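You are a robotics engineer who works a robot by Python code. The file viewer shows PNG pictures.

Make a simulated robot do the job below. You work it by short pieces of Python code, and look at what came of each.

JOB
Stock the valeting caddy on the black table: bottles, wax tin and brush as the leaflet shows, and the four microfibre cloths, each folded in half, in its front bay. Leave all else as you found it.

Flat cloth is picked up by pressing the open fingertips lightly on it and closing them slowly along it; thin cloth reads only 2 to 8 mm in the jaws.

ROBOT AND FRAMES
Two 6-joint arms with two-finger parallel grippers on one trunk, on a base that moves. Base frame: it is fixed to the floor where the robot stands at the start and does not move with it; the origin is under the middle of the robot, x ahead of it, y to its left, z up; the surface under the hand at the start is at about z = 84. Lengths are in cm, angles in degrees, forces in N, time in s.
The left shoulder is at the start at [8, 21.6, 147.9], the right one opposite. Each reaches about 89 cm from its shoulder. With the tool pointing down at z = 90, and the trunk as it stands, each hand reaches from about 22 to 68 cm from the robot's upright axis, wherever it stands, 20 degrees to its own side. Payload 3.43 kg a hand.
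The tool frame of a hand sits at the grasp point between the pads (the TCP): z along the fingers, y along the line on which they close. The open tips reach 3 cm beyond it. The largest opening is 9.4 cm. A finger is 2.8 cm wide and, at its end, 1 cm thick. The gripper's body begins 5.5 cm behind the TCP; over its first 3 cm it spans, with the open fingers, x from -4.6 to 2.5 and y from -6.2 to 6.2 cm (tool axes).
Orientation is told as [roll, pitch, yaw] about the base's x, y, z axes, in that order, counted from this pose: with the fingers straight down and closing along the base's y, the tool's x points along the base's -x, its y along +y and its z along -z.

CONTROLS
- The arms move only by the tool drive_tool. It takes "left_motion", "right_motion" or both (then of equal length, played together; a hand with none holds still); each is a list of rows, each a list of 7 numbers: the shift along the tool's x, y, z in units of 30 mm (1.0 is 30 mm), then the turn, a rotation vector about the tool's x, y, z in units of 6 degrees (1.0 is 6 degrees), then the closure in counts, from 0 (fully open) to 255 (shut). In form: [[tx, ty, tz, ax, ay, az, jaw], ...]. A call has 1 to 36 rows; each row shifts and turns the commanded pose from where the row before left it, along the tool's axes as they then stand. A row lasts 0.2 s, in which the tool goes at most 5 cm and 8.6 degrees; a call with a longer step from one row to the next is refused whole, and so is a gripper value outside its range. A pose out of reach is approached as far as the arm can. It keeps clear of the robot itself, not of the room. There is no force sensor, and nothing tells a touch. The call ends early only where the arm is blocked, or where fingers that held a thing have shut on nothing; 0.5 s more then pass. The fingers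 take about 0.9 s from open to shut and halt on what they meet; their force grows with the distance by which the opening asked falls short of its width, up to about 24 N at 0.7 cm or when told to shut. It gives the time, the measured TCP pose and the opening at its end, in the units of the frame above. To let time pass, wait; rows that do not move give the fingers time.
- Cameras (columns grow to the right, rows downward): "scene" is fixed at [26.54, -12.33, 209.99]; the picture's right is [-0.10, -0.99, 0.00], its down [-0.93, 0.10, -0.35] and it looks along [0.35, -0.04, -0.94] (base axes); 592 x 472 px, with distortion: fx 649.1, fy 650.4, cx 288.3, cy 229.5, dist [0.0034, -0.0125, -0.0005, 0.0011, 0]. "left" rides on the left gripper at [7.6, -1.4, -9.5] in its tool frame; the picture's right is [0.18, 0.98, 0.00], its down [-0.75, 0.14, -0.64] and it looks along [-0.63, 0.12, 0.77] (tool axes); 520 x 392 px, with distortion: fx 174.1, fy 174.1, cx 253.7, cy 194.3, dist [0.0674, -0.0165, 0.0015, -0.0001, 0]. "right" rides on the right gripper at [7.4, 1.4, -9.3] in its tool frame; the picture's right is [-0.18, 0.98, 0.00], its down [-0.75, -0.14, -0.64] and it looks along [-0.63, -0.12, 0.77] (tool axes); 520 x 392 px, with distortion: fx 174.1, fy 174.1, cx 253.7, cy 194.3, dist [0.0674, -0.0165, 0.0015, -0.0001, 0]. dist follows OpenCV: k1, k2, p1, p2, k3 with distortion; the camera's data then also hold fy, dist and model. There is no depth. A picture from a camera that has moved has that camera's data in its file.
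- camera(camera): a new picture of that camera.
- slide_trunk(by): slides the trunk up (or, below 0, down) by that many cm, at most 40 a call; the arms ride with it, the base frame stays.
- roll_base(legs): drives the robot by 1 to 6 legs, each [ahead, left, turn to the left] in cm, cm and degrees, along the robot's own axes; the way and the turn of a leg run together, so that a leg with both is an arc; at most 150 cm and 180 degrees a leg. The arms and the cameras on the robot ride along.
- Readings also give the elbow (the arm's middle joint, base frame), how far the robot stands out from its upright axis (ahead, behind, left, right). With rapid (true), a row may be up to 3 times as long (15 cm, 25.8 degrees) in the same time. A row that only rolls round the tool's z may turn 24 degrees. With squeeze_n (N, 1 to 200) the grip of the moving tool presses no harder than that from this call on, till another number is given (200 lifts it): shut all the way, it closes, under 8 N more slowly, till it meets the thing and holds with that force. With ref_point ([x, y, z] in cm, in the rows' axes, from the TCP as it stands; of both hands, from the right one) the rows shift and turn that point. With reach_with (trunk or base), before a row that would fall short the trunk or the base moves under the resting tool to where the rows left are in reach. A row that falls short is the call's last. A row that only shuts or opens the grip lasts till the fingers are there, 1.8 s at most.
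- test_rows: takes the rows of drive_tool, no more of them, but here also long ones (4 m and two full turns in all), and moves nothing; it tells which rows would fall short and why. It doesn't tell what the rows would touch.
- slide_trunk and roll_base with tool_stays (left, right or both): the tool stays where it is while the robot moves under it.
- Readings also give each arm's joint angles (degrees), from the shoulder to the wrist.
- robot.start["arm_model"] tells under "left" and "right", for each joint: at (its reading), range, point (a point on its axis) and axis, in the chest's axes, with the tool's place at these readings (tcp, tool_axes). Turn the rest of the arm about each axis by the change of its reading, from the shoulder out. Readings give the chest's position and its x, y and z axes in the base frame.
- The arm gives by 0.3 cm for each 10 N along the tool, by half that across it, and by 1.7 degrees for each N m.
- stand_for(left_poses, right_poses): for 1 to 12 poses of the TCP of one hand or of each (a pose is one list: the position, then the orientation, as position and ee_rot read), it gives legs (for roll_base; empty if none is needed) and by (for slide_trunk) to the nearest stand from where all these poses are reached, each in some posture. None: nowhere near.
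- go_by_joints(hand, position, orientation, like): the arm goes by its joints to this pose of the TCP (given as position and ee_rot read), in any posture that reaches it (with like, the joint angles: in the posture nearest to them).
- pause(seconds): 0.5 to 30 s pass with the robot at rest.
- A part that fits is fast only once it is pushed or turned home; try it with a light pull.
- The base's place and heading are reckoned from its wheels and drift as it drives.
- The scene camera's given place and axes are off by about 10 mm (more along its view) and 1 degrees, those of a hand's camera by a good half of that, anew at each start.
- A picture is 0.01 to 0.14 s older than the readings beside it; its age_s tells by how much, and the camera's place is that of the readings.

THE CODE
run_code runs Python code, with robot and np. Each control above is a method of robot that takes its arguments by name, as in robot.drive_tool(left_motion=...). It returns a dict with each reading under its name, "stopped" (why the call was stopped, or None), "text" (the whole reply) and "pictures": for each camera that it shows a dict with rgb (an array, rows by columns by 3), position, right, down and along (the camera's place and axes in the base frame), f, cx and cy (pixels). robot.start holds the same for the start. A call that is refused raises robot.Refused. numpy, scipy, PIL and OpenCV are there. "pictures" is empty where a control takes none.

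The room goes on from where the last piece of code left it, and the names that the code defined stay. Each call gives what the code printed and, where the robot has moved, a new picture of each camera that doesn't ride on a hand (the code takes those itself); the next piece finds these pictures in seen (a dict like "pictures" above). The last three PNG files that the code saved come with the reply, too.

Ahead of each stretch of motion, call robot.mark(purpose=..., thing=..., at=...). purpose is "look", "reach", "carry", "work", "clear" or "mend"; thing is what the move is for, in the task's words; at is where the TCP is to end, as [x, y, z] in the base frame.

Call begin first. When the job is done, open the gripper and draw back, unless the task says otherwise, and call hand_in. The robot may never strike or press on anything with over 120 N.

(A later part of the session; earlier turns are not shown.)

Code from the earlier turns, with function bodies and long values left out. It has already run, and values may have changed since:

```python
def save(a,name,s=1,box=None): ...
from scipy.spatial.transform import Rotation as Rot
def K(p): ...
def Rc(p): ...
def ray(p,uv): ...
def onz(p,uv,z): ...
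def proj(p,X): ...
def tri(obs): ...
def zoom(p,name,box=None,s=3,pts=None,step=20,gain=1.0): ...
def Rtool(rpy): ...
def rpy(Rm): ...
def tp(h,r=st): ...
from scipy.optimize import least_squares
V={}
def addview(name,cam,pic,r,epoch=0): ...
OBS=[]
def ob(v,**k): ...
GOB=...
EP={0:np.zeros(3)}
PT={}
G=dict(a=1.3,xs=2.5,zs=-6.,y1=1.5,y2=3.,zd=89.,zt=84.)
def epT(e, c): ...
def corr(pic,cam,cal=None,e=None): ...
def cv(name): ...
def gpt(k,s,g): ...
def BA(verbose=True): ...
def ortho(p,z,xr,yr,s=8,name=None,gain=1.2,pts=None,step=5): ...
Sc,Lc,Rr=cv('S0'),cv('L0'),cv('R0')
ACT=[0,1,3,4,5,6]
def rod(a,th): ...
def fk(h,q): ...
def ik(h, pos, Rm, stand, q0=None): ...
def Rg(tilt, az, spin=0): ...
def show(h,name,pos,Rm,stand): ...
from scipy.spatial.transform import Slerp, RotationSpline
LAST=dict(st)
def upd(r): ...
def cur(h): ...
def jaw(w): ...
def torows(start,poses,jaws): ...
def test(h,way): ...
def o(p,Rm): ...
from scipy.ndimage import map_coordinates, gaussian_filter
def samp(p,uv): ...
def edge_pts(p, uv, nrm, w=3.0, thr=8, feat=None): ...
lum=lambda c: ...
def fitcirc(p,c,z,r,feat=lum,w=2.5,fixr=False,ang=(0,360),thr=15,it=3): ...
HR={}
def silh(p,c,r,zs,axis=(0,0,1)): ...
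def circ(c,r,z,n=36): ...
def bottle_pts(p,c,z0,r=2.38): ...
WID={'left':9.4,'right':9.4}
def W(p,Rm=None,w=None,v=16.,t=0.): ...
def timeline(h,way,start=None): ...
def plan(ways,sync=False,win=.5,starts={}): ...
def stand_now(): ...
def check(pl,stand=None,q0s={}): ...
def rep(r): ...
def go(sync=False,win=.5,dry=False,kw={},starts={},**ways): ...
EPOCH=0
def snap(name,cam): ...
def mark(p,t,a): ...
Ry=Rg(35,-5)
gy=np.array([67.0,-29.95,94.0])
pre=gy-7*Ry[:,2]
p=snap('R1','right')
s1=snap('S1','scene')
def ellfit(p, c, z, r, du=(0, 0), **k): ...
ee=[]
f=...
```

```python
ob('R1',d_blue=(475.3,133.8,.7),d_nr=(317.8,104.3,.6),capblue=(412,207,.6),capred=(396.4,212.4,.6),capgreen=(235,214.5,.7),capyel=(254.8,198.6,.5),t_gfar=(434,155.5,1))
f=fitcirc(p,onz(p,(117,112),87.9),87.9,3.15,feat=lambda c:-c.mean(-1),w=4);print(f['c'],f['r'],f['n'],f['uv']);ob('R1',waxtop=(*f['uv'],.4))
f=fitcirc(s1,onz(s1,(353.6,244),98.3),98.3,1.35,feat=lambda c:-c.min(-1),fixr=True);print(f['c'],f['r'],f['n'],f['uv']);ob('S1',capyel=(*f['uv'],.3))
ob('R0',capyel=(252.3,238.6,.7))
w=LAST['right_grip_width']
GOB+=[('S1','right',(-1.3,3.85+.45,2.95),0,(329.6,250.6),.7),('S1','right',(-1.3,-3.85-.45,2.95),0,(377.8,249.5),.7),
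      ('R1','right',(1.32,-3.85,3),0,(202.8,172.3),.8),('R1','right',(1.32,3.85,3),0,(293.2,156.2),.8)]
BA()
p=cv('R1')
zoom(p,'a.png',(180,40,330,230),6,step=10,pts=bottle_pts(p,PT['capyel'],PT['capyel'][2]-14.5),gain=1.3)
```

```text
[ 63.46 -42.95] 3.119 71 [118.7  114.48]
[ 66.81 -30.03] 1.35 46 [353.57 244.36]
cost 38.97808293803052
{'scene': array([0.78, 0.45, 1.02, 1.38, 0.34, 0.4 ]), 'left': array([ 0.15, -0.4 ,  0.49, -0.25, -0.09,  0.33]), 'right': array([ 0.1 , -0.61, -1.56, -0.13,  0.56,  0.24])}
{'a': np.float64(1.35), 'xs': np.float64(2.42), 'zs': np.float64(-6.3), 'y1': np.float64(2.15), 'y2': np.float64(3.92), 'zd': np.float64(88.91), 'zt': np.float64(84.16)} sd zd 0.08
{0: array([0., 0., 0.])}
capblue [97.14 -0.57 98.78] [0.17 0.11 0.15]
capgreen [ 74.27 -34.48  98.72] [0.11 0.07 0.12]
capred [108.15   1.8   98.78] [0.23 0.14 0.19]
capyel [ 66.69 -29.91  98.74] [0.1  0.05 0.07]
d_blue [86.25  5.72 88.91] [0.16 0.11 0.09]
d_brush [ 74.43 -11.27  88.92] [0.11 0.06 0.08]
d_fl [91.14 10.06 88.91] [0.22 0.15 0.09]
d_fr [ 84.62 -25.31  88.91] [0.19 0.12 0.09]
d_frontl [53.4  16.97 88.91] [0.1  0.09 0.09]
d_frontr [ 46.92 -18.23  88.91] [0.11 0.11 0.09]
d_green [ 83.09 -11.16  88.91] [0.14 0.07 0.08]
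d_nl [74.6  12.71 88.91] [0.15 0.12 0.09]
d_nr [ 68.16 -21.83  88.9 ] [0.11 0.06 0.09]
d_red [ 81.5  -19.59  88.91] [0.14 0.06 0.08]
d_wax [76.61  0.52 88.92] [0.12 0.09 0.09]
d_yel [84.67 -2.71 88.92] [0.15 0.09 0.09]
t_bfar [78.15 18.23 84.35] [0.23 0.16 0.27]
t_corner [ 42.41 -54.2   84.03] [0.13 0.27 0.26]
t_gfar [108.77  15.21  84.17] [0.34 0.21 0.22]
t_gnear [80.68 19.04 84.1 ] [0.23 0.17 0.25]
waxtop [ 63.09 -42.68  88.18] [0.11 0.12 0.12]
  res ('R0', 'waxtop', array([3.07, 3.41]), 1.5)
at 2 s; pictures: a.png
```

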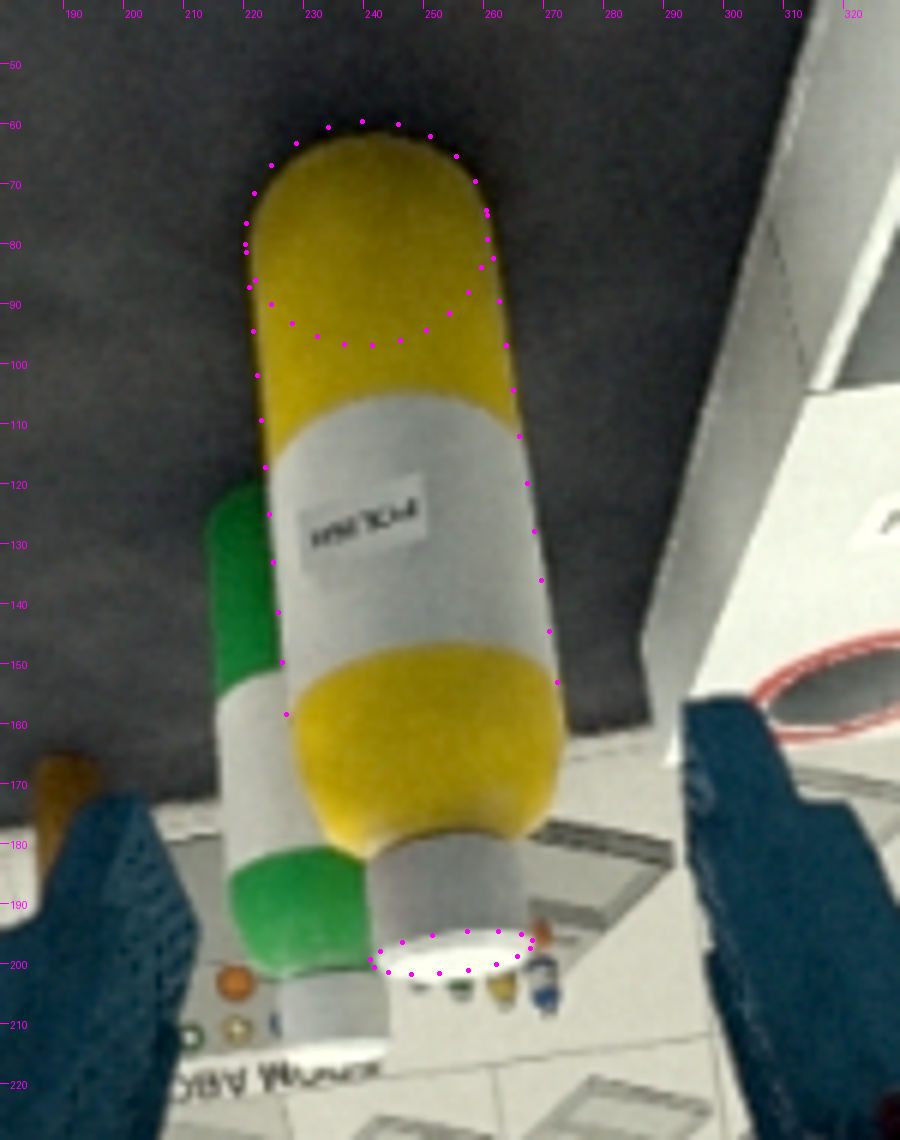

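```python
OBS[:]=[o_ for o_ in OBS if not(o_[0]=='R0' and o_[1]=='waxtop')]
gy=np.array([66.69,-29.91,94.2])
mark('reach','yellow bottle',gy)
r=go(right=[W(gy,Ry,6.6,v=9)],win=.4)
def grip(h,w,sq=None,n=1):
    hs=[h] if isinstance(h,str) else h
    kw={} if sq is None else dict(squeeze_n=sq)
    r=upd(robot.drive_tool(**{x+'_motion':[[0,0,0,0,0,0,jaw(w)]]*n for x in hs},**kw))
    for x in hs: WID[x]=w
    rep(r);return r
r=grip('right',0,16)
p=snap('R2','right')
zoom(p,'a.png',(120,0,400,260),4,step=10,pts=bottle_pts(p,PT['capyel'],84.2,2.3),gain=1.3)
```

```text
right 6 rows; err 0.01 margin 49@0 maxdq 5 minelbowangle 69 low elbow [ 20. -24. 114.] q end [  9.  20.  69.   3. -54.  -5.]
t 3.7 stopped None base [0.03, 0.35, -0.2] chest [0.03, -0.0, 147.92]
  left [51.77, 12.23, 102.95] [0.0, 0.0, 0.0] grip 9.4
  right [66.64, -29.9, 94.23] [0.1, -35.0, -5.2] grip 6.5
t 5.5 stopped None base [0.03, 0.35, -0.2] chest [0.06, -0.01, 147.92]
  left [51.79, 12.22, 102.95] [0.0, 0.0, 0.0] grip 9.4
  right [66.66, -29.9, 94.22] [0.0, -34.8, -5.2] grip 5.02
at 6 s; pictures: scene, a.png
```

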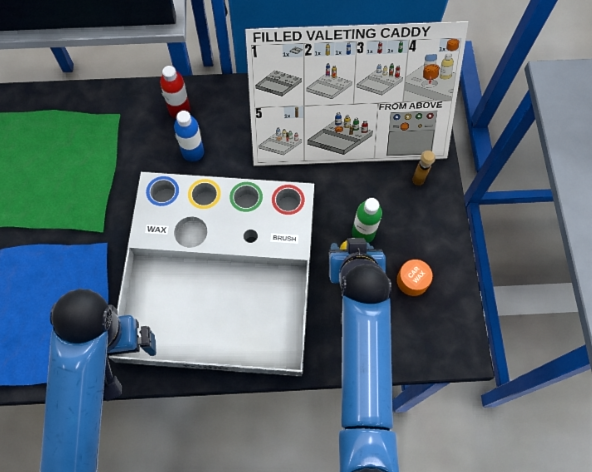

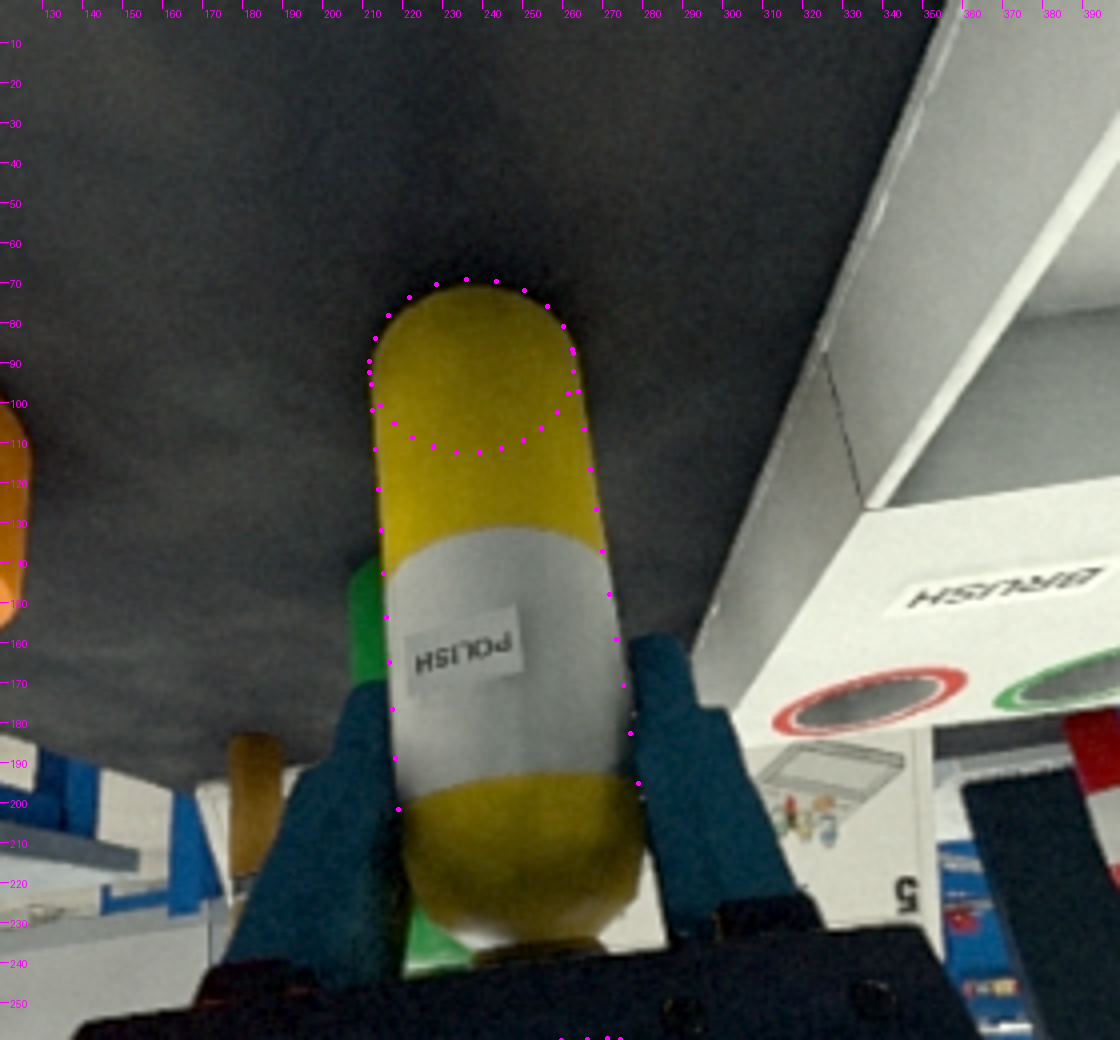

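```python
r=upd(robot.camera(camera='right'));print(r['text'])
p=snap('R2','right')
t,Rm=cur('right');w=LAST['right_grip_width']
pts=proj(p,[t+Rm@np.array([x,s*w/2,z]) for s in(1,-1) for x in(1.35,) for z in(3,2,1,0,-1,-2,-3)])
zoom(p,'a.png',(180,140,320,250),9,step=10,pts=pts,gain=2)
```

```text
taken
at 6 s; pictures: a.png
```

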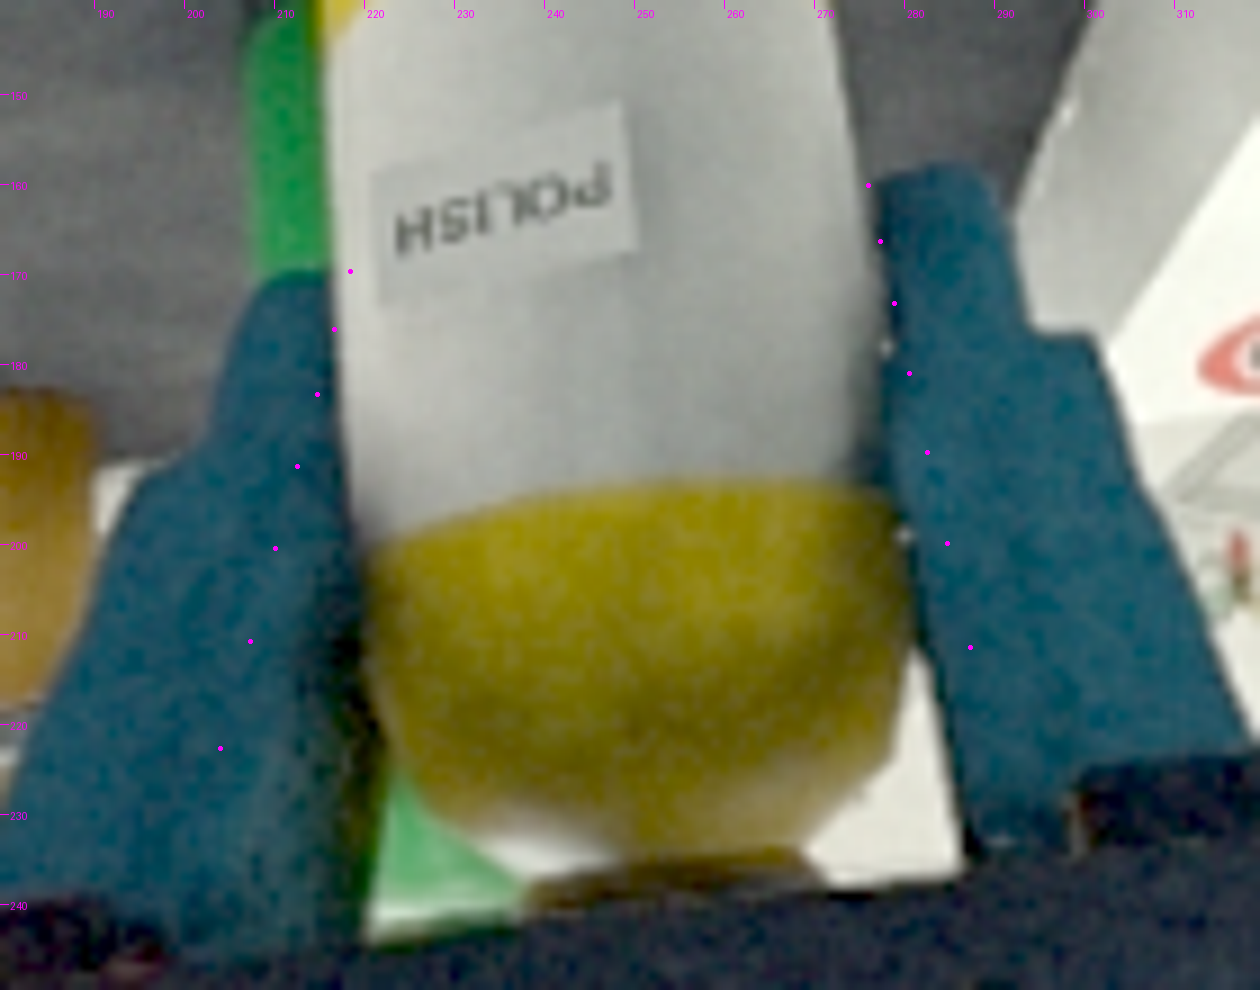

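```python
r=upd(robot.pause(seconds=.5));rep(r)
Ryp=Rg(35,5)
wr=[W(gy+[-.5,0,8.5],v=14),W((58.7,.3,102.5),Ryp,v=20)]
wl=[W((56,22,105),Rg(45,-15),7.6,v=12)]
pl=go(right=wr,left=wl,dry=True)
```

```text
t 6.0 stopped None base [0.03, 0.35, -0.2] chest [0.07, -0.02, 147.92]
  left [51.8, 12.22, 102.94] [0.0, 0.0, 0.0] grip 9.4
  right [66.69, -29.91, 94.22] [0.0, -34.9, -5.2] grip 5.02
right 14 rows; err 0.01 margin 41@13 maxdq 5 minelbowangle 71 low elbow [ 19. -19. 113.] q end [-28.  15.  92. -14. -74.  23.]
left 14 rows; err 0.00 margin 3@0 maxdq 7 minelbowangle 97 low elbow [ 11.  22. 112.] q end [  7.  -1. 112.  17. -69. -22.]
every row is in reach
at 6 s; pictures: scene
```

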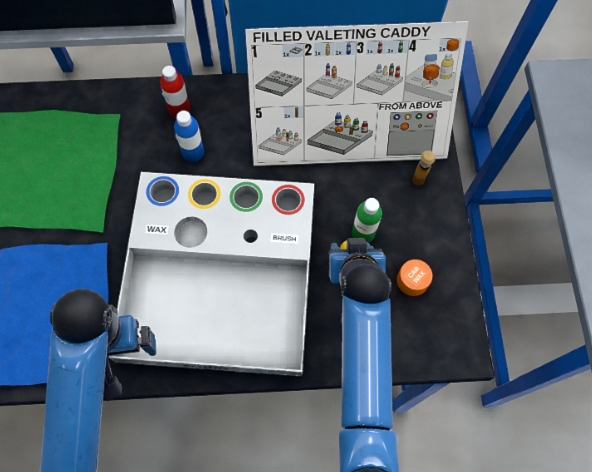

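```python
mark('carry','yellow bottle',(84.67,-2.71,102.5))
r=go(right=wr,left=wl)
pR=snap('R3','right');pL=snap('L3','left');s=snap('S3','scene')
t,Rm=cur('right')
zoom(pR,'a.png',(100,0,520,260),3,pts=np.vstack([bottle_pts(pR,t,t[2]-10,2.3)]+[proj(pR,circ(PT[n],HR[n],G['zd'],16)) for n in HR]),gain=1.2)
zoom(pL,'b.png',(0,0,520,260),2.6,pts=np.vstack([proj(pL,circ(PT[n],HR[n],G['zd'],16)) for n in HR]+[proj(pL,[PT['capblue'],PT['capred']])]),gain=1.2)
```

```text
right 14 rows; err 0.01 margin 41@13 maxdq 5 minelbowangle 71 low elbow [ 19. -19. 113.] q end [-28.  15.  92. -14. -74.  23.]
left 14 rows; err 0.00 margin 3@0 maxdq 7 minelbowangle 97 low elbow [ 11.  22. 112.] q end [  7.  -1. 112.  17. -69. -22.]
t 9.3 stopped None base [0.03, 0.35, -0.2] chest [0.07, -0.0, 147.92]
  left [55.96, 22.02, 105.02] [0.0, -45.0, -14.8] grip 7.6
  right [58.65, 0.33, 102.64] [0.2, -34.9, 4.8] grip 5.02
at 9 s; pictures: scene, a.png, b.png
```

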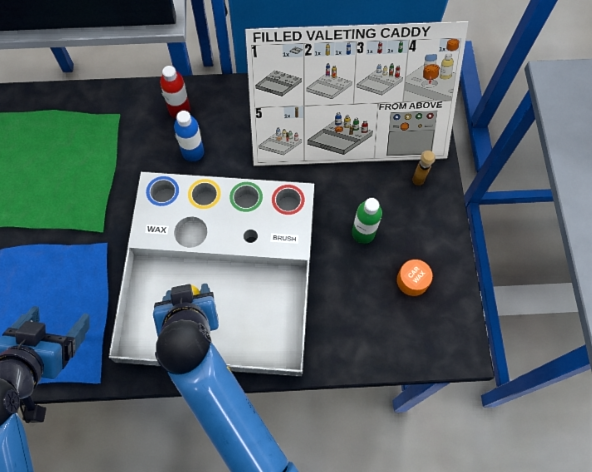

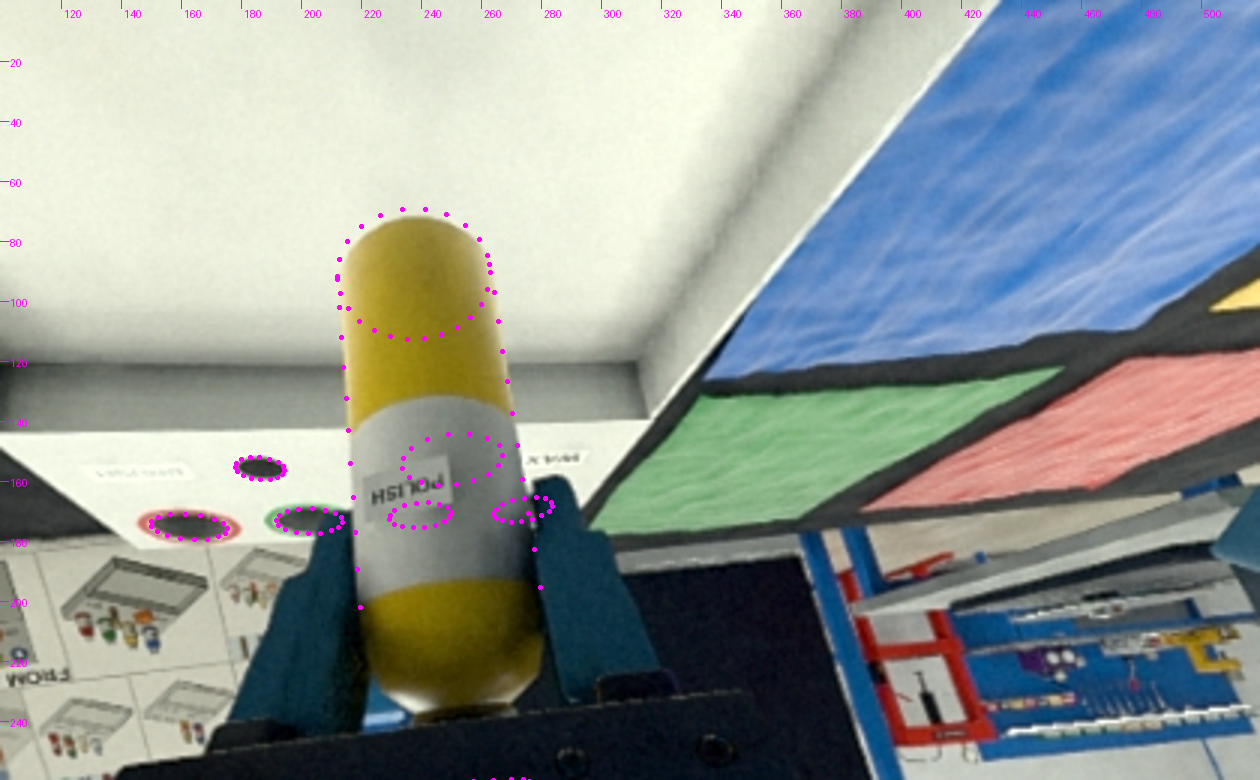

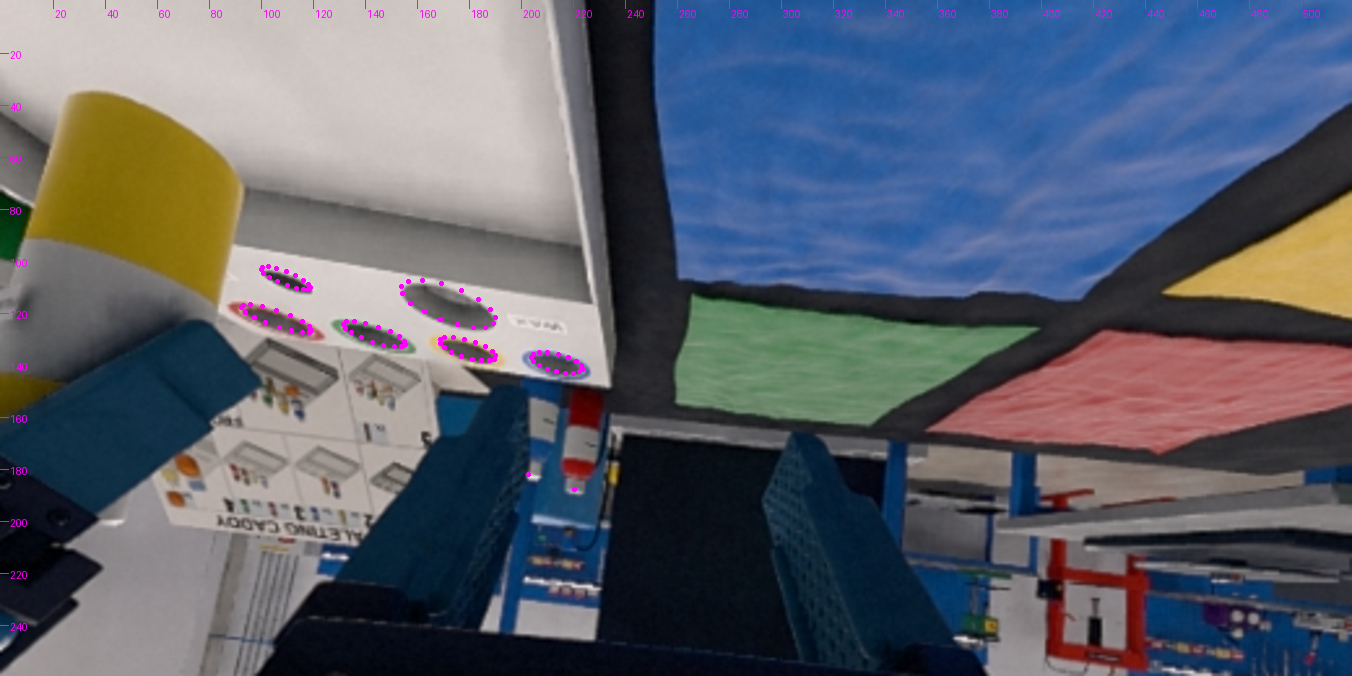

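```python
def autoholes(vn,names,sg=.35,verbose=True,guess=None):
    p=cv(vn);ee=[]
    for n in names:
        c=PT[n] if guess is None else onz(p,proj(p,PT[n])[0]+guess,G['zd'])
        try: f=fitcirc(p,c,G['zd'],HR[n],w=2)
        except Exception as e: print(n,'fail');continue
        if verbose: print(vn,n,'d',f['c']-PT[n][:2],'r',f['r'],'n',f['n'],'duv',f['uv']-proj(p,PT[n])[0])
        if f['n']>=28 and abs(f['r']-HR[n])<.2: ob(vn,**{n:(*f['uv'],sg)});ee.append(f['e'])
    return np.vstack(ee) if ee else np.zeros((0,2))
autoholes('R3',['d_red','d_brush']);autoholes('L3',list(HR))
ob('L3',d_nl=(226.7,115.7),d_fl=(234.3,147.6),capred=(220.3,188,.7),t_gnear=(265.7,112,.6),t_bfar=(260.3,106.5,.6),t_gfar=(259.3,154.5,.7),
   t_g3=(399.8,125,1),t_g4=(333.5,162.7,1),t_r1=(423.5,126.2,.8),t_r2=(354.7,164.5,1),t_r3=(444.8,173.3,1),t_y2=(446.3,111.3,1),t_b3=(415,114,1.5))
ob('R3',d_nl=(315.7,138.8),t_bfar=(333,126,1),t_gnear=(332.7,131,1),t_g3=(454,121.5,1),t_g4=(365,172,1),t_r1=(474.5,119,1),t_r2=(386,169.3,1),t_r3=(464.5,162,1.5),t_y2=(502.5,102.5,1))
ob('L0',t_y3=(464.5,264,1),t_r4=(457.5,268.5,1),t_y1=(507,152,1),t_b4=(473.5,145.7,1),t_b1=(306.5,108.3,.7))
ob('S3',t_b1=(100.3,383,.7),d_frontl=(108.7,357,1))
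GOB+=[('L3','left',(1.35,3.8,3),0,(304.5,165.7),.8)]
BA()
```

```text
R3 d_red d [-0.19  0.18] r 2.403 n 35 duv [ 0.34 -0.42]
R3 d_brush d [0.   0.11] r 1.369 n 72 duv [ 0.58 -0.12]
L3 d_blue d [-0.03 -0.16] r 2.672 n 25 duv [-0.62 -0.11]
L3 d_yel d [ 0.59 -0.36] r 2.497 n 53 duv [-0.03  0.93]
L3 d_green d [ 0.28 -0.26] r 2.523 n 30 duv [-0.1   0.46]
L3 d_red d [ 0.38 -0.25] r 2.572 n 22 duv [0.6  0.74]
L3 d_wax d [ 0.49 -0.26] r 3.331 n 69 duv [0.24 1.2 ]
L3 d_brush d [ 0.53 -0.41] r 1.389 n 72 duv [0.7  1.45]
cost 45.784493141335005
{'scene': array([0.33, 0.11, 0.96, 1.22, 0.55, 0.43]), 'left': array([ 0.13, -0.34,  0.42, -0.04, -0.11,  0.46]), 'right': array([ 0.15, -0.59, -1.65, -0.14,  0.41,  0.17])}
{'a': np.float64(1.35), 'xs': np.float64(2.33), 'zs': np.float64(-6.32), 'y1': np.float64(2.19), 'y2': np.float64(3.99), 'zd': np.float64(88.91), 'zt': np.float64(84.26)} sd zd 0.06
{0: array([0., 0., 0.])}
capblue [97.12 -0.62 98.77] [0.12 0.09 0.14]
capgreen [ 74.25 -34.49  98.76] [0.1  0.07 0.12]
capred [108.09   1.73  98.76] [0.16 0.1  0.16]
capyel [ 66.68 -29.91  98.78] [0.09 0.05 0.07]
d_blue [86.22  5.66 88.91] [0.11 0.07 0.07]
d_brush [ 74.42 -11.29  88.92] [0.08 0.05 0.06]
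d_fl [91.06  9.97 88.9 ] [0.16 0.1  0.07]
d_fr [ 84.58 -25.36  88.91] [0.15 0.12 0.07]
d_frontl [53.36 16.96 88.91] [0.08 0.08 0.07]
d_frontr [ 46.9  -18.23  88.91] [0.11 0.11 0.07]
d_green [ 83.05 -11.21  88.91] [0.09 0.06 0.06]
d_nl [74.51 12.63 88.9 ] [0.11 0.07 0.06]
d_nr [ 68.11 -21.85  88.9 ] [0.09 0.06 0.06]
d_red [ 81.46 -19.63  88.91] [0.09 0.06 0.06]
d_wax [76.6   0.48 88.92] [0.08 0.06 0.06]
d_yel [84.64 -2.76 88.92] [0.1  0.06 0.06]
t_b1 [49.61 19.71 84.27] [0.1  0.12 0.25]
t_b3 [79.77 46.76 84.26] [0.62 0.48 0.25]
t_b4 [50.7  47.95 84.26] [0.18 0.42 0.25]
t_bfar [78.04 18.1  84.49] [0.17 0.09 0.15]
t_corner [ 42.33 -54.27  84.14] [0.11 0.24 0.22]
t_g3 [83.88 46.81 84.2 ] [0.41 0.36 0.21]
t_g4 [111.56  42.53  84.28] [0.99 0.49 0.23]
t_gfar [108.61  15.02  84.24] [0.24 0.15 0.18]
t_gnear [80.6  18.97 84.12] [0.18 0.09 0.15]
t_r1 [83.95 51.1  84.25] [0.39 0.35 0.2 ]
t_r2 [111.32  49.77  84.33] [1.   0.59 0.24]
t_r3 [114.02  78.98  84.36] [1.23 1.06 0.25]
t_r4 [84.34 79.28 84.26] [0.66 0.89 0.25]
t_y1 [50.71 54.24 84.26] [0.19 0.48 0.25]
t_y2 [78.8  50.83 84.27] [0.34 0.35 0.19]
t_y3 [81.79 78.94 84.26] [0.62 0.88 0.25]
waxtop [ 63.04 -42.73  88.21] [0.1  0.1  0.12]
  res ('L0', ('left', 'tipn', -1), array([ 1.98, -0.05]), 0.7)
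  res ('R0', ('right', 'tipn', 1), array([-1.48,  0.15]), 0.7)
at 9 s; pictures: none, as the robot has not moved
```

```python
mark('carry','yellow bottle',(84.67,-2.71,102.5))
r=upd(robot.roll_base(legs=[[26,-3,0]]));print(r['text'])
EPOCH=1;EP[1]=np.zeros(3)
pR=snap('R4','right');pL=snap('L4','left');s=snap('S4','scene')
print(s['position'],V['S4']['pic']['position'])
t,Rm=cur('right')
zoom(pR,'a.png',(60,0,480,260),3,pts=np.vstack([bottle_pts(pR,t,t[2]-10,2.3)]+[proj(pR,circ(PT[n],HR[n],G['zd'],16)) for n in HR]),gain=1.2)
zoom(pL,'b.png',(0,0,520,260),2.6,pts=np.vstack([proj(pL,circ(PT[n],HR[n],G['zd'],16)) for n in HR]+[proj(pL,[PT['capblue'],PT['capred']])]),gain=1.2)
```

```text
t: 12.3
left_position: [81.84, 18.71, 105.08]
left_ee_rot: [0.0, -45.0, -15.0]
left_grip_width: 7.6
left_joint angles: [7.0, -0.8, 0.0, 111.8, 16.4, -68.9, -21.8]
left_elbow: [37.1, 18.8, 111.7]
right_position: [84.46, -3.02, 102.68]
right_ee_rot: [0.2, -34.9, 4.6]
right_grip_width: 5.02
right_joint angles: [-28.1, 14.6, 0.0, 92.3, -13.4, -74.6, 23.1]
right_elbow: [45.0, -18.7, 113.8]
trunk travel left (down, up): [-81.1, 2.9]
robot x, y, heading: [25.96, -3.13, 0.1]
stands out: [62.0, 40.0, 33.0, 33.0]
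chest position: [25.81, -3.06, 147.92]
chest axes: [[1.0, -0.0043, 0.0006], [0.0043, 1.0, -0.0002], [-0.0006, 0.0002, 1.0]]
[ 26.74 -12.69 209.06] [ 26.54 -12.33 209.99]
at 12 s; pictures: scene, a.png, b.png
```

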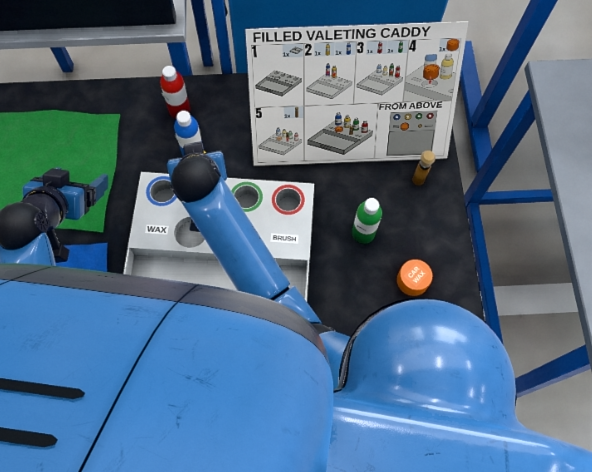

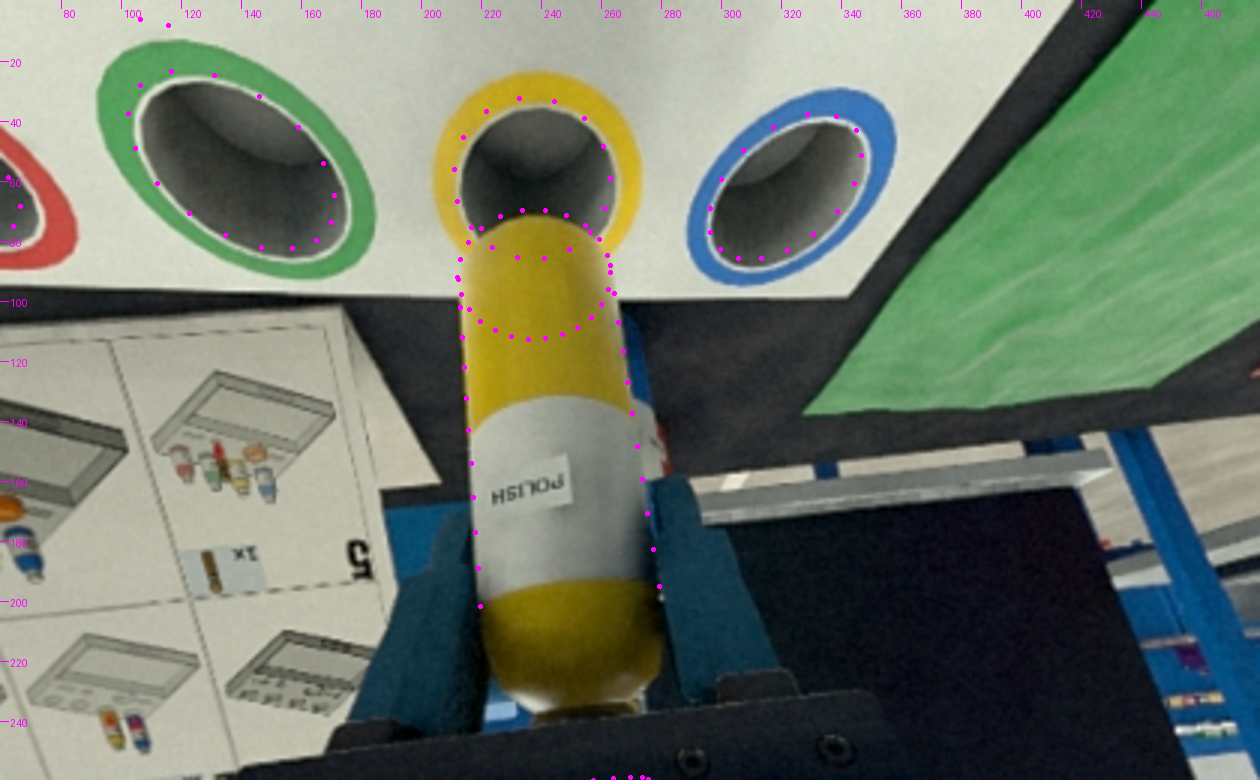

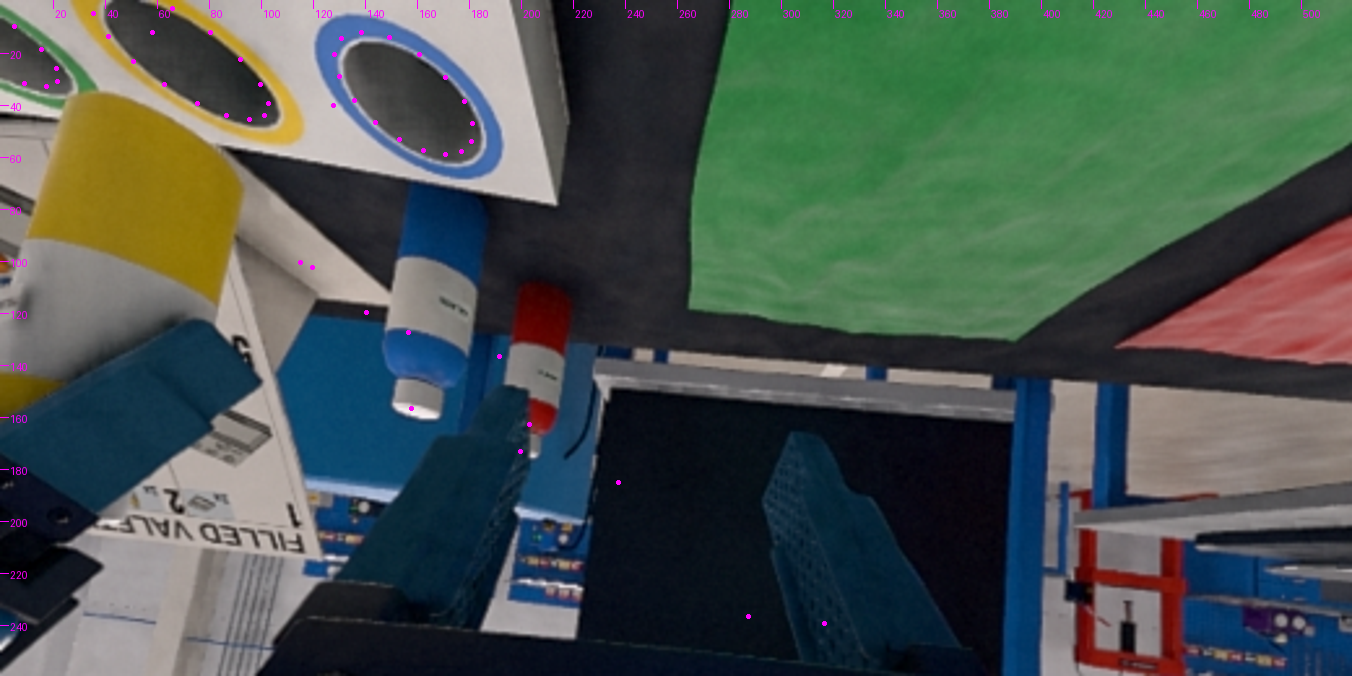

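```python
print(EPOCH,list(V),cur('right')[0],cur('left')[0])
def holes(vn,guesses,sg=.3):
    p=cv(vn);ee=[]
    for n,uv in guesses.items():
        f=fitcirc(p,onz(p,uv,G['zd']),G['zd'],HR[n],w=3)
        print(vn,n,'d',f['c']-PT[n][:2],'r',f['r'],'n',f['n'],'uv',f['uv']);ee.append(f['e'])
        if f['n']>=25: ob(vn,**{n:(*f['uv'],sg)})
    return np.vstack(ee)
pR=cv('R4');pL=cv('L4')
eR=holes('R4',{n:proj(pR,PT[n])[0]+[2.2,3] for n in('d_green','d_yel','d_blue')})
eL=holes('L4',{n:proj(pL,PT[n])[0]+[3.5,3] for n in('d_yel','d_blue')})
ob('R4',d_fl=(342,98,.5),t_gfar=(326.5,137,.7),t_g4=(443,128.3,1))
ob('L4',d_fl=(213.3,77.7,.5),t_gfar=(264.3,117.8,.6),t_g4=(390.5,129.7,.8),t_r2=(427.5,132.5,1),capblue=(159.6,156.7,.4))
BA()
pR=cv('R4');pL=cv('L4');t,Rm=cur('right')
zoom(pR,'a.png',(80,0,380,130),4.5,pts=eR,step=10)
zoom(pL,'b.png',(0,0,260,190),5,pts=np.vstack([eL,bottle_pts(pL,PT['capblue'],84.26,2.3),bottle_pts(pL,PT['capred'],84.26,2.3)]),step=10)
```

```text
1 ['S0', 'L0', 'R0', 'R1', 'S1', 'R2', 'R3', 'L3', 'S3', 'R4', 'L4', 'S4'] [ 84.46  -3.02 102.68] [ 81.84  18.71 105.08]
R4 d_green d [0.3  0.15] r 2.513 n 72 uv [143.85  60.69]
R4 d_yel d [0.31 0.15] r 2.516 n 51 uv [239.38  65.79]
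R4 d_blue d [0.32 0.19] r 2.497 n 72 uv [320.89  67.66]
L4 d_yel d [0.36 0.09] r 2.505 n 64 uv [75.61 26.26]
L4 d_blue d [0.37 0.12] r 2.5 n 72 uv [159.97  41.84]
cost 50.29287616397002
{'scene': array([0.29, 0.02, 0.96, 1.18, 0.58, 0.44]), 'left': array([ 0.15, -0.35,  0.4 , -0.07, -0.15,  0.47]), 'right': array([ 0.14, -0.59, -1.65, -0.17,  0.4 ,  0.17])}
{'a': np.float64(1.35), 'xs': np.float64(2.38), 'zs': np.float64(-6.35), 'y1': np.float64(2.17), 'y2': np.float64(3.96), 'zd': np.float64(88.93), 'zt': np.float64(84.24)} sd zd 0.05
{0: array([0., 0., 0.]), 1: array([-0.34, -0.2 ,  0.09])}
capblue [97.13 -0.65 98.72] [0.1  0.08 0.08]
capgreen [ 74.25 -34.51  98.77] [0.1  0.06 0.12]
capred [108.07   1.69  98.78] [0.15 0.1  0.14]
capyel [ 66.69 -29.93  98.78] [0.09 0.05 0.07]
d_blue [86.22  5.64 88.93] [0.09 0.07 0.05]
d_brush [ 74.42 -11.31  88.94] [0.07 0.05 0.05]
d_fl [91.02  9.89 88.92] [0.11 0.08 0.06]
d_fr [ 84.57 -25.38  88.93] [0.14 0.12 0.06]
d_frontl [53.36 16.96 88.92] [0.08 0.08 0.06]
d_frontr [ 46.91 -18.25  88.92] [0.1  0.11 0.06]
d_green [ 83.05 -11.23  88.93] [0.08 0.05 0.05]
d_nl [74.52 12.61 88.92] [0.1  0.07 0.06]
d_nr [ 68.11 -21.88  88.92] [0.08 0.06 0.06]
d_red [ 81.46 -19.65  88.93] [0.08 0.05 0.05]
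d_wax [76.61  0.46 88.93] [0.07 0.06 0.06]
d_yel [84.64 -2.79 88.93] [0.09 0.06 0.05]
t_b1 [49.62 19.72 84.24] [0.1  0.12 0.24]
t_b3 [79.84 46.8  84.24] [0.62 0.48 0.24]
t_b4 [50.72 47.99 84.24] [0.17 0.41 0.24]
t_bfar [78.06 18.09 84.49] [0.16 0.09 0.15]
t_corner [ 42.33 -54.3   84.11] [0.11 0.23 0.21]
t_g3 [83.96 46.84 84.18] [0.4  0.35 0.2 ]
t_g4 [111.7   42.75  84.27] [0.43 0.29 0.18]
t_gfar [108.59  14.96  84.17] [0.21 0.13 0.14]
t_gnear [80.62 18.95 84.11] [0.17 0.09 0.15]
t_r1 [84.03 51.14 84.23] [0.38 0.34 0.19]
t_r2 [112.17  50.12  84.28] [0.62 0.42 0.22]
t_r3 [114.2   79.08  84.33] [1.2  1.04 0.24]
t_r4 [84.43 79.35 84.24] [0.64 0.88 0.24]
t_y1 [50.73 54.29 84.24] [0.18 0.47 0.24]
t_y2 [78.87 50.87 84.24] [0.33 0.35 0.19]
t_y3 [81.87 79.   84.24] [0.6  0.86 0.24]
waxtop [ 63.03 -42.74  88.21] [0.09 0.1  0.11]
  res ('L0', ('left', 'tipn', -1), array([1.97, 0.04]), 0.7)
at 12 s; pictures: a.png, b.png
```

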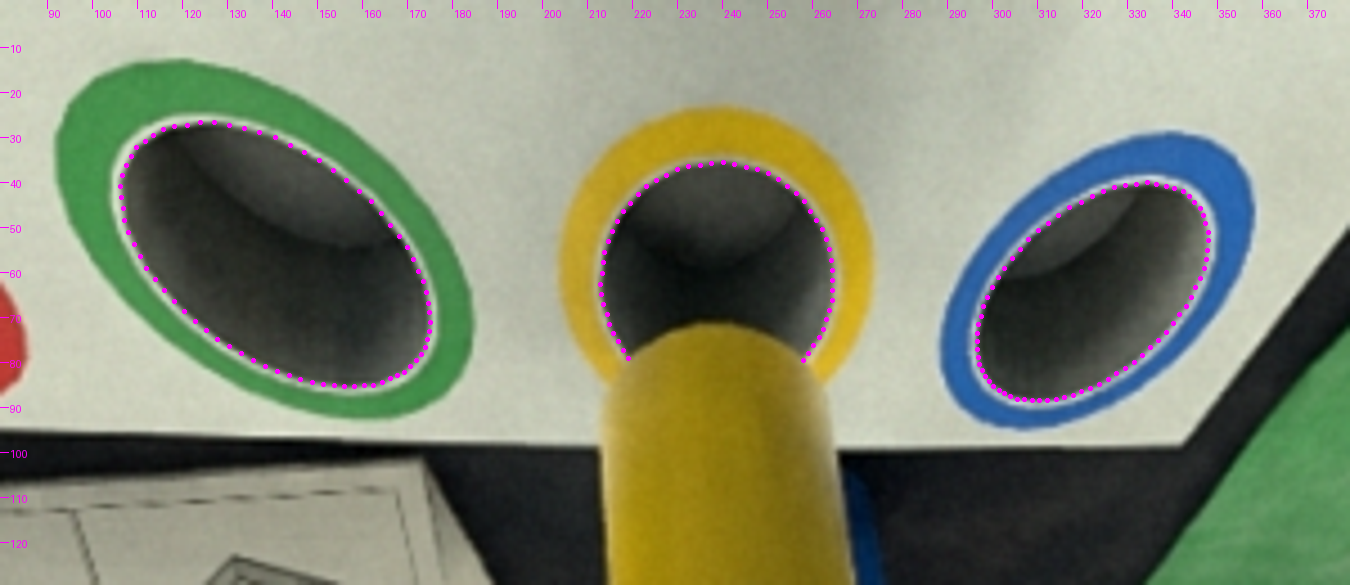

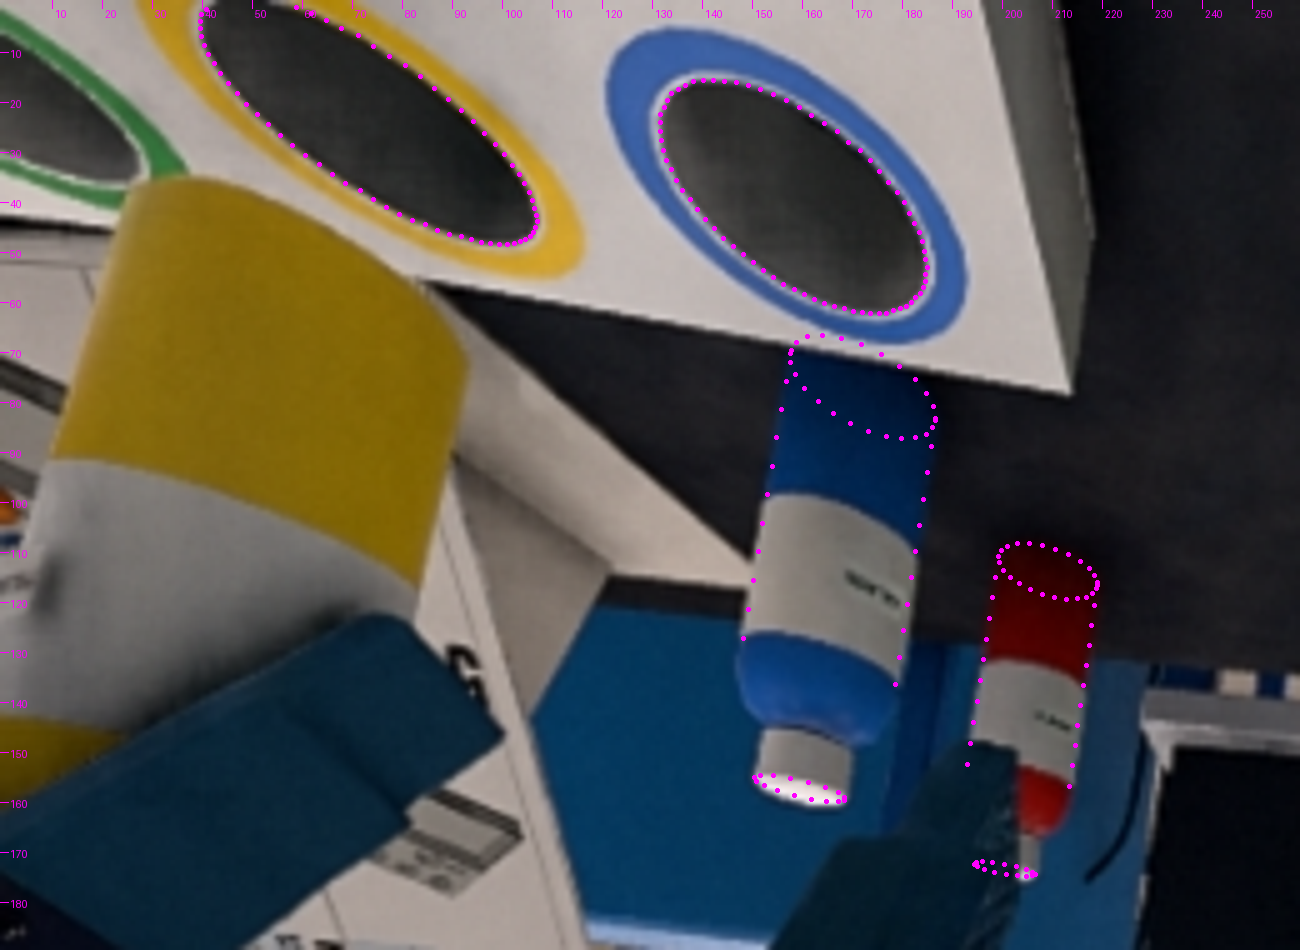

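```python
for n in('d_blue','d_yel','d_green','d_red'):HR[n]=2.51
def toroom(X,e=None):
    Rz,t=epT(EP[EPOCH if e is None else e],None);return Rz@np.array(X,float)+t
def totold(X,e=None):
    Rz,t=epT(EP[EPOCH if e is None else e],None);return Rz.T@(np.array(X,float)-t)
def cyl_curves(p,x,hs,arc):
    c=np.array(x[:3]);a=np.array([x[3],x[4],1.]);a/=np.linalg.norm(a);r=x[5]
    d=c-p['position'];d-=a*(d@a);D=np.linalg.norm(d);e1=d/D;e2=np.cross(a,e1);b=np.arccos(-r/D)
    out=[np.array([c+a*h+r*(np.cos(b)*e1+s*np.sin(b)*e2) for h in hh]) for s,hh in zip((1,-1),hs) if len(hh)>1]
    if arc:
        th=np.radians(np.linspace(*arc,14));out.append(np.array([c+r*(np.cos(k)*e1+np.sin(k)*e2) for k in th]))
    return out
def fitcyl(specs,x0,prior=(5,5,5,.05,.05,.3),w=4):
    x=np.array(x0,float)
    for it in range(3):
        data=[]
        for p,hs,arc in specs:
            for C in cyl_curves(p,x,hs,arc):
                uv=proj(p,C);tg=np.gradient(uv,axis=0);n=np.c_[tg[:,1],-tg[:,0]];n/=np.linalg.norm(n,axis=1)[:,None]
                e,ok=edge_pts(p,uv,n,w if it==0 else 2.5,12);data.append((e,n,ok))
        def f(y):
            r=[];i=0
            for p,hs,arc in specs:
                for C in cyl_curves(p,y,hs,arc):
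                    e,n,ok=data[i];i+=1;r+=list((((proj(p,C)-e)*n).sum(1)/.4)[ok])
            return np.r_[r,(y-x0)/np.array(prior)]
        s=least_squares(f,x,loss='soft_l1');x=s.x
    sd=np.sqrt(np.diag(np.linalg.pinv(s.jac.T@s.jac)))
    print('cyl bottom',x[:3],'tilt deg',np.degrees(x[3:5]),'r %.2f'%x[5],'rms %.2f'%(.4*np.sqrt(np.mean(s.fun**2))),'n',len(s.fun),'sd',sd[:3])
    return x,[d[0][d[2]] for d in data]
t=toroom(cur('right')[0]);print('tcp room',t)
h1=np.arange(.5,7.1,.4);h2=np.arange(.5,4.1,.3)
x,ee=fitcyl([(pR,(h1,h1),(115,245)),(pL,(h2,h2),(115,245))],[t[0],t[1],t[2]-10,0,0,2.3])
print('bottom - tcp',x[:3]-t)
x1,_=fitcyl([(pR,(h1,h1),(115,245))],[t[0],t[1],t[2]-10,0,0,x[5]],prior=(5,5,5,.01,.05,.005))
for z in(85.5,85,84.7):
    f=fitcirc(pR,PT['d_yel'],z,2.51,feat=lambda c:-lum(c),fixr=True,ang=(-40,50),thr=3,w=4);print(z,f['c']-PT['d_yel'][:2],f['n'])
zoom(pR,'a.png',(190,10,300,180),7,pts=np.vstack(ee[:3]+[proj(pR,circ(PT['d_yel'],2.51,84.9,36))]),step=10,gain=1.5)
```

```text
tcp room [ 84.16  -3.19 102.68]
cyl bottom [84.49 -3.19 92.65] tilt deg [-2.19  0.13] r 2.36 rms 0.54 n 85 sd [0.02 0.01 0.02]
bottom - tcp [  0.33  -0.01 -10.03]
cyl bottom [84.37 -3.17 92.78] tilt deg [-1.04 -0.19] r 2.36 rms 0.28 n 50 sd [0.07 0.01 0.07]
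85.5 [4.23 3.37] 26
85 [-0.21  0.01] 51
84.7 [0.03 0.01] 48
at 12 s; pictures: a.png
```

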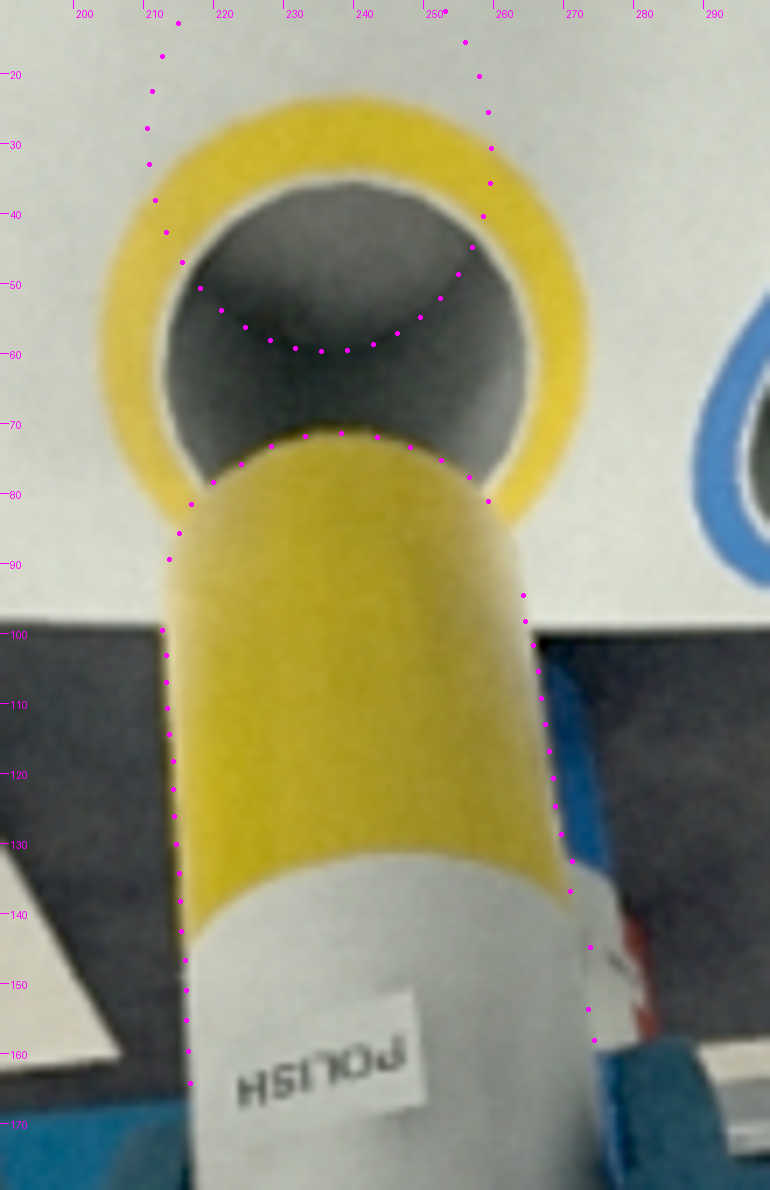

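```python
Ryp=Rg(35,4.6)
tgt=totold(PT['d_yel'])+[-.15,0,0];tgt[2]=G['zd']+10+.35
mark('carry','yellow bottle',[tgt[0],tgt[1],94.8])
r=go(right=[W(tgt,Ryp,v=6)],win=.3)
pR=snap('R5','right');pL=snap('L5','left')
t=toroom(cur('right')[0]);print('tcp room',t,'hole',PT['d_yel'])
x,ee=fitcyl([(pR,(h1,h1),(115,245)),(pL,(h2,h2),(115,245))],[t[0]+.15,t[1],t[2]-10,0,0,2.33],prior=(5,5,5,.002,.002,.3),w=2.5)
zoom(pR,'a.png',(190,40,300,150),9,pts=np.vstack([proj(pR,circ(PT['d_yel'],2.51,G['zd'],36))]),step=10,gain=1.3)
zoom(pL,'b.png',(0,0,140,120),8,pts=np.vstack([proj(pL,circ(PT['d_yel'],2.51,G['zd'],36))]+ee[3:]),step=10,gain=1.5)
```

```text
right 5 rows; err 0.01 margin 41@0 maxdq 2 minelbowangle 86 low elbow [ 45. -19. 114.] q end [-28.  15.  86. -14. -69.  25.]
t 14.1 stopped None base [26.0, -3.13, 0.0] chest [25.99, -3.07, 147.92]
  left [81.98, 18.7, 105.02] [-0.1, -45.0, -15.0] grip 7.6
  right [84.88, -2.67, 99.13] [0.2, -34.9, 4.6] grip 5.02
tcp room [84.58 -2.84 99.13] hole [84.64 -2.79 88.93]
cyl bottom [84.82 -2.82 89.14] tilt deg [-0.72 -0.1 ] r 2.36 rms 0.69 n 87 sd [0.02 0.01 0.02]
at 14 s; pictures: scene, a.png, b.png
```

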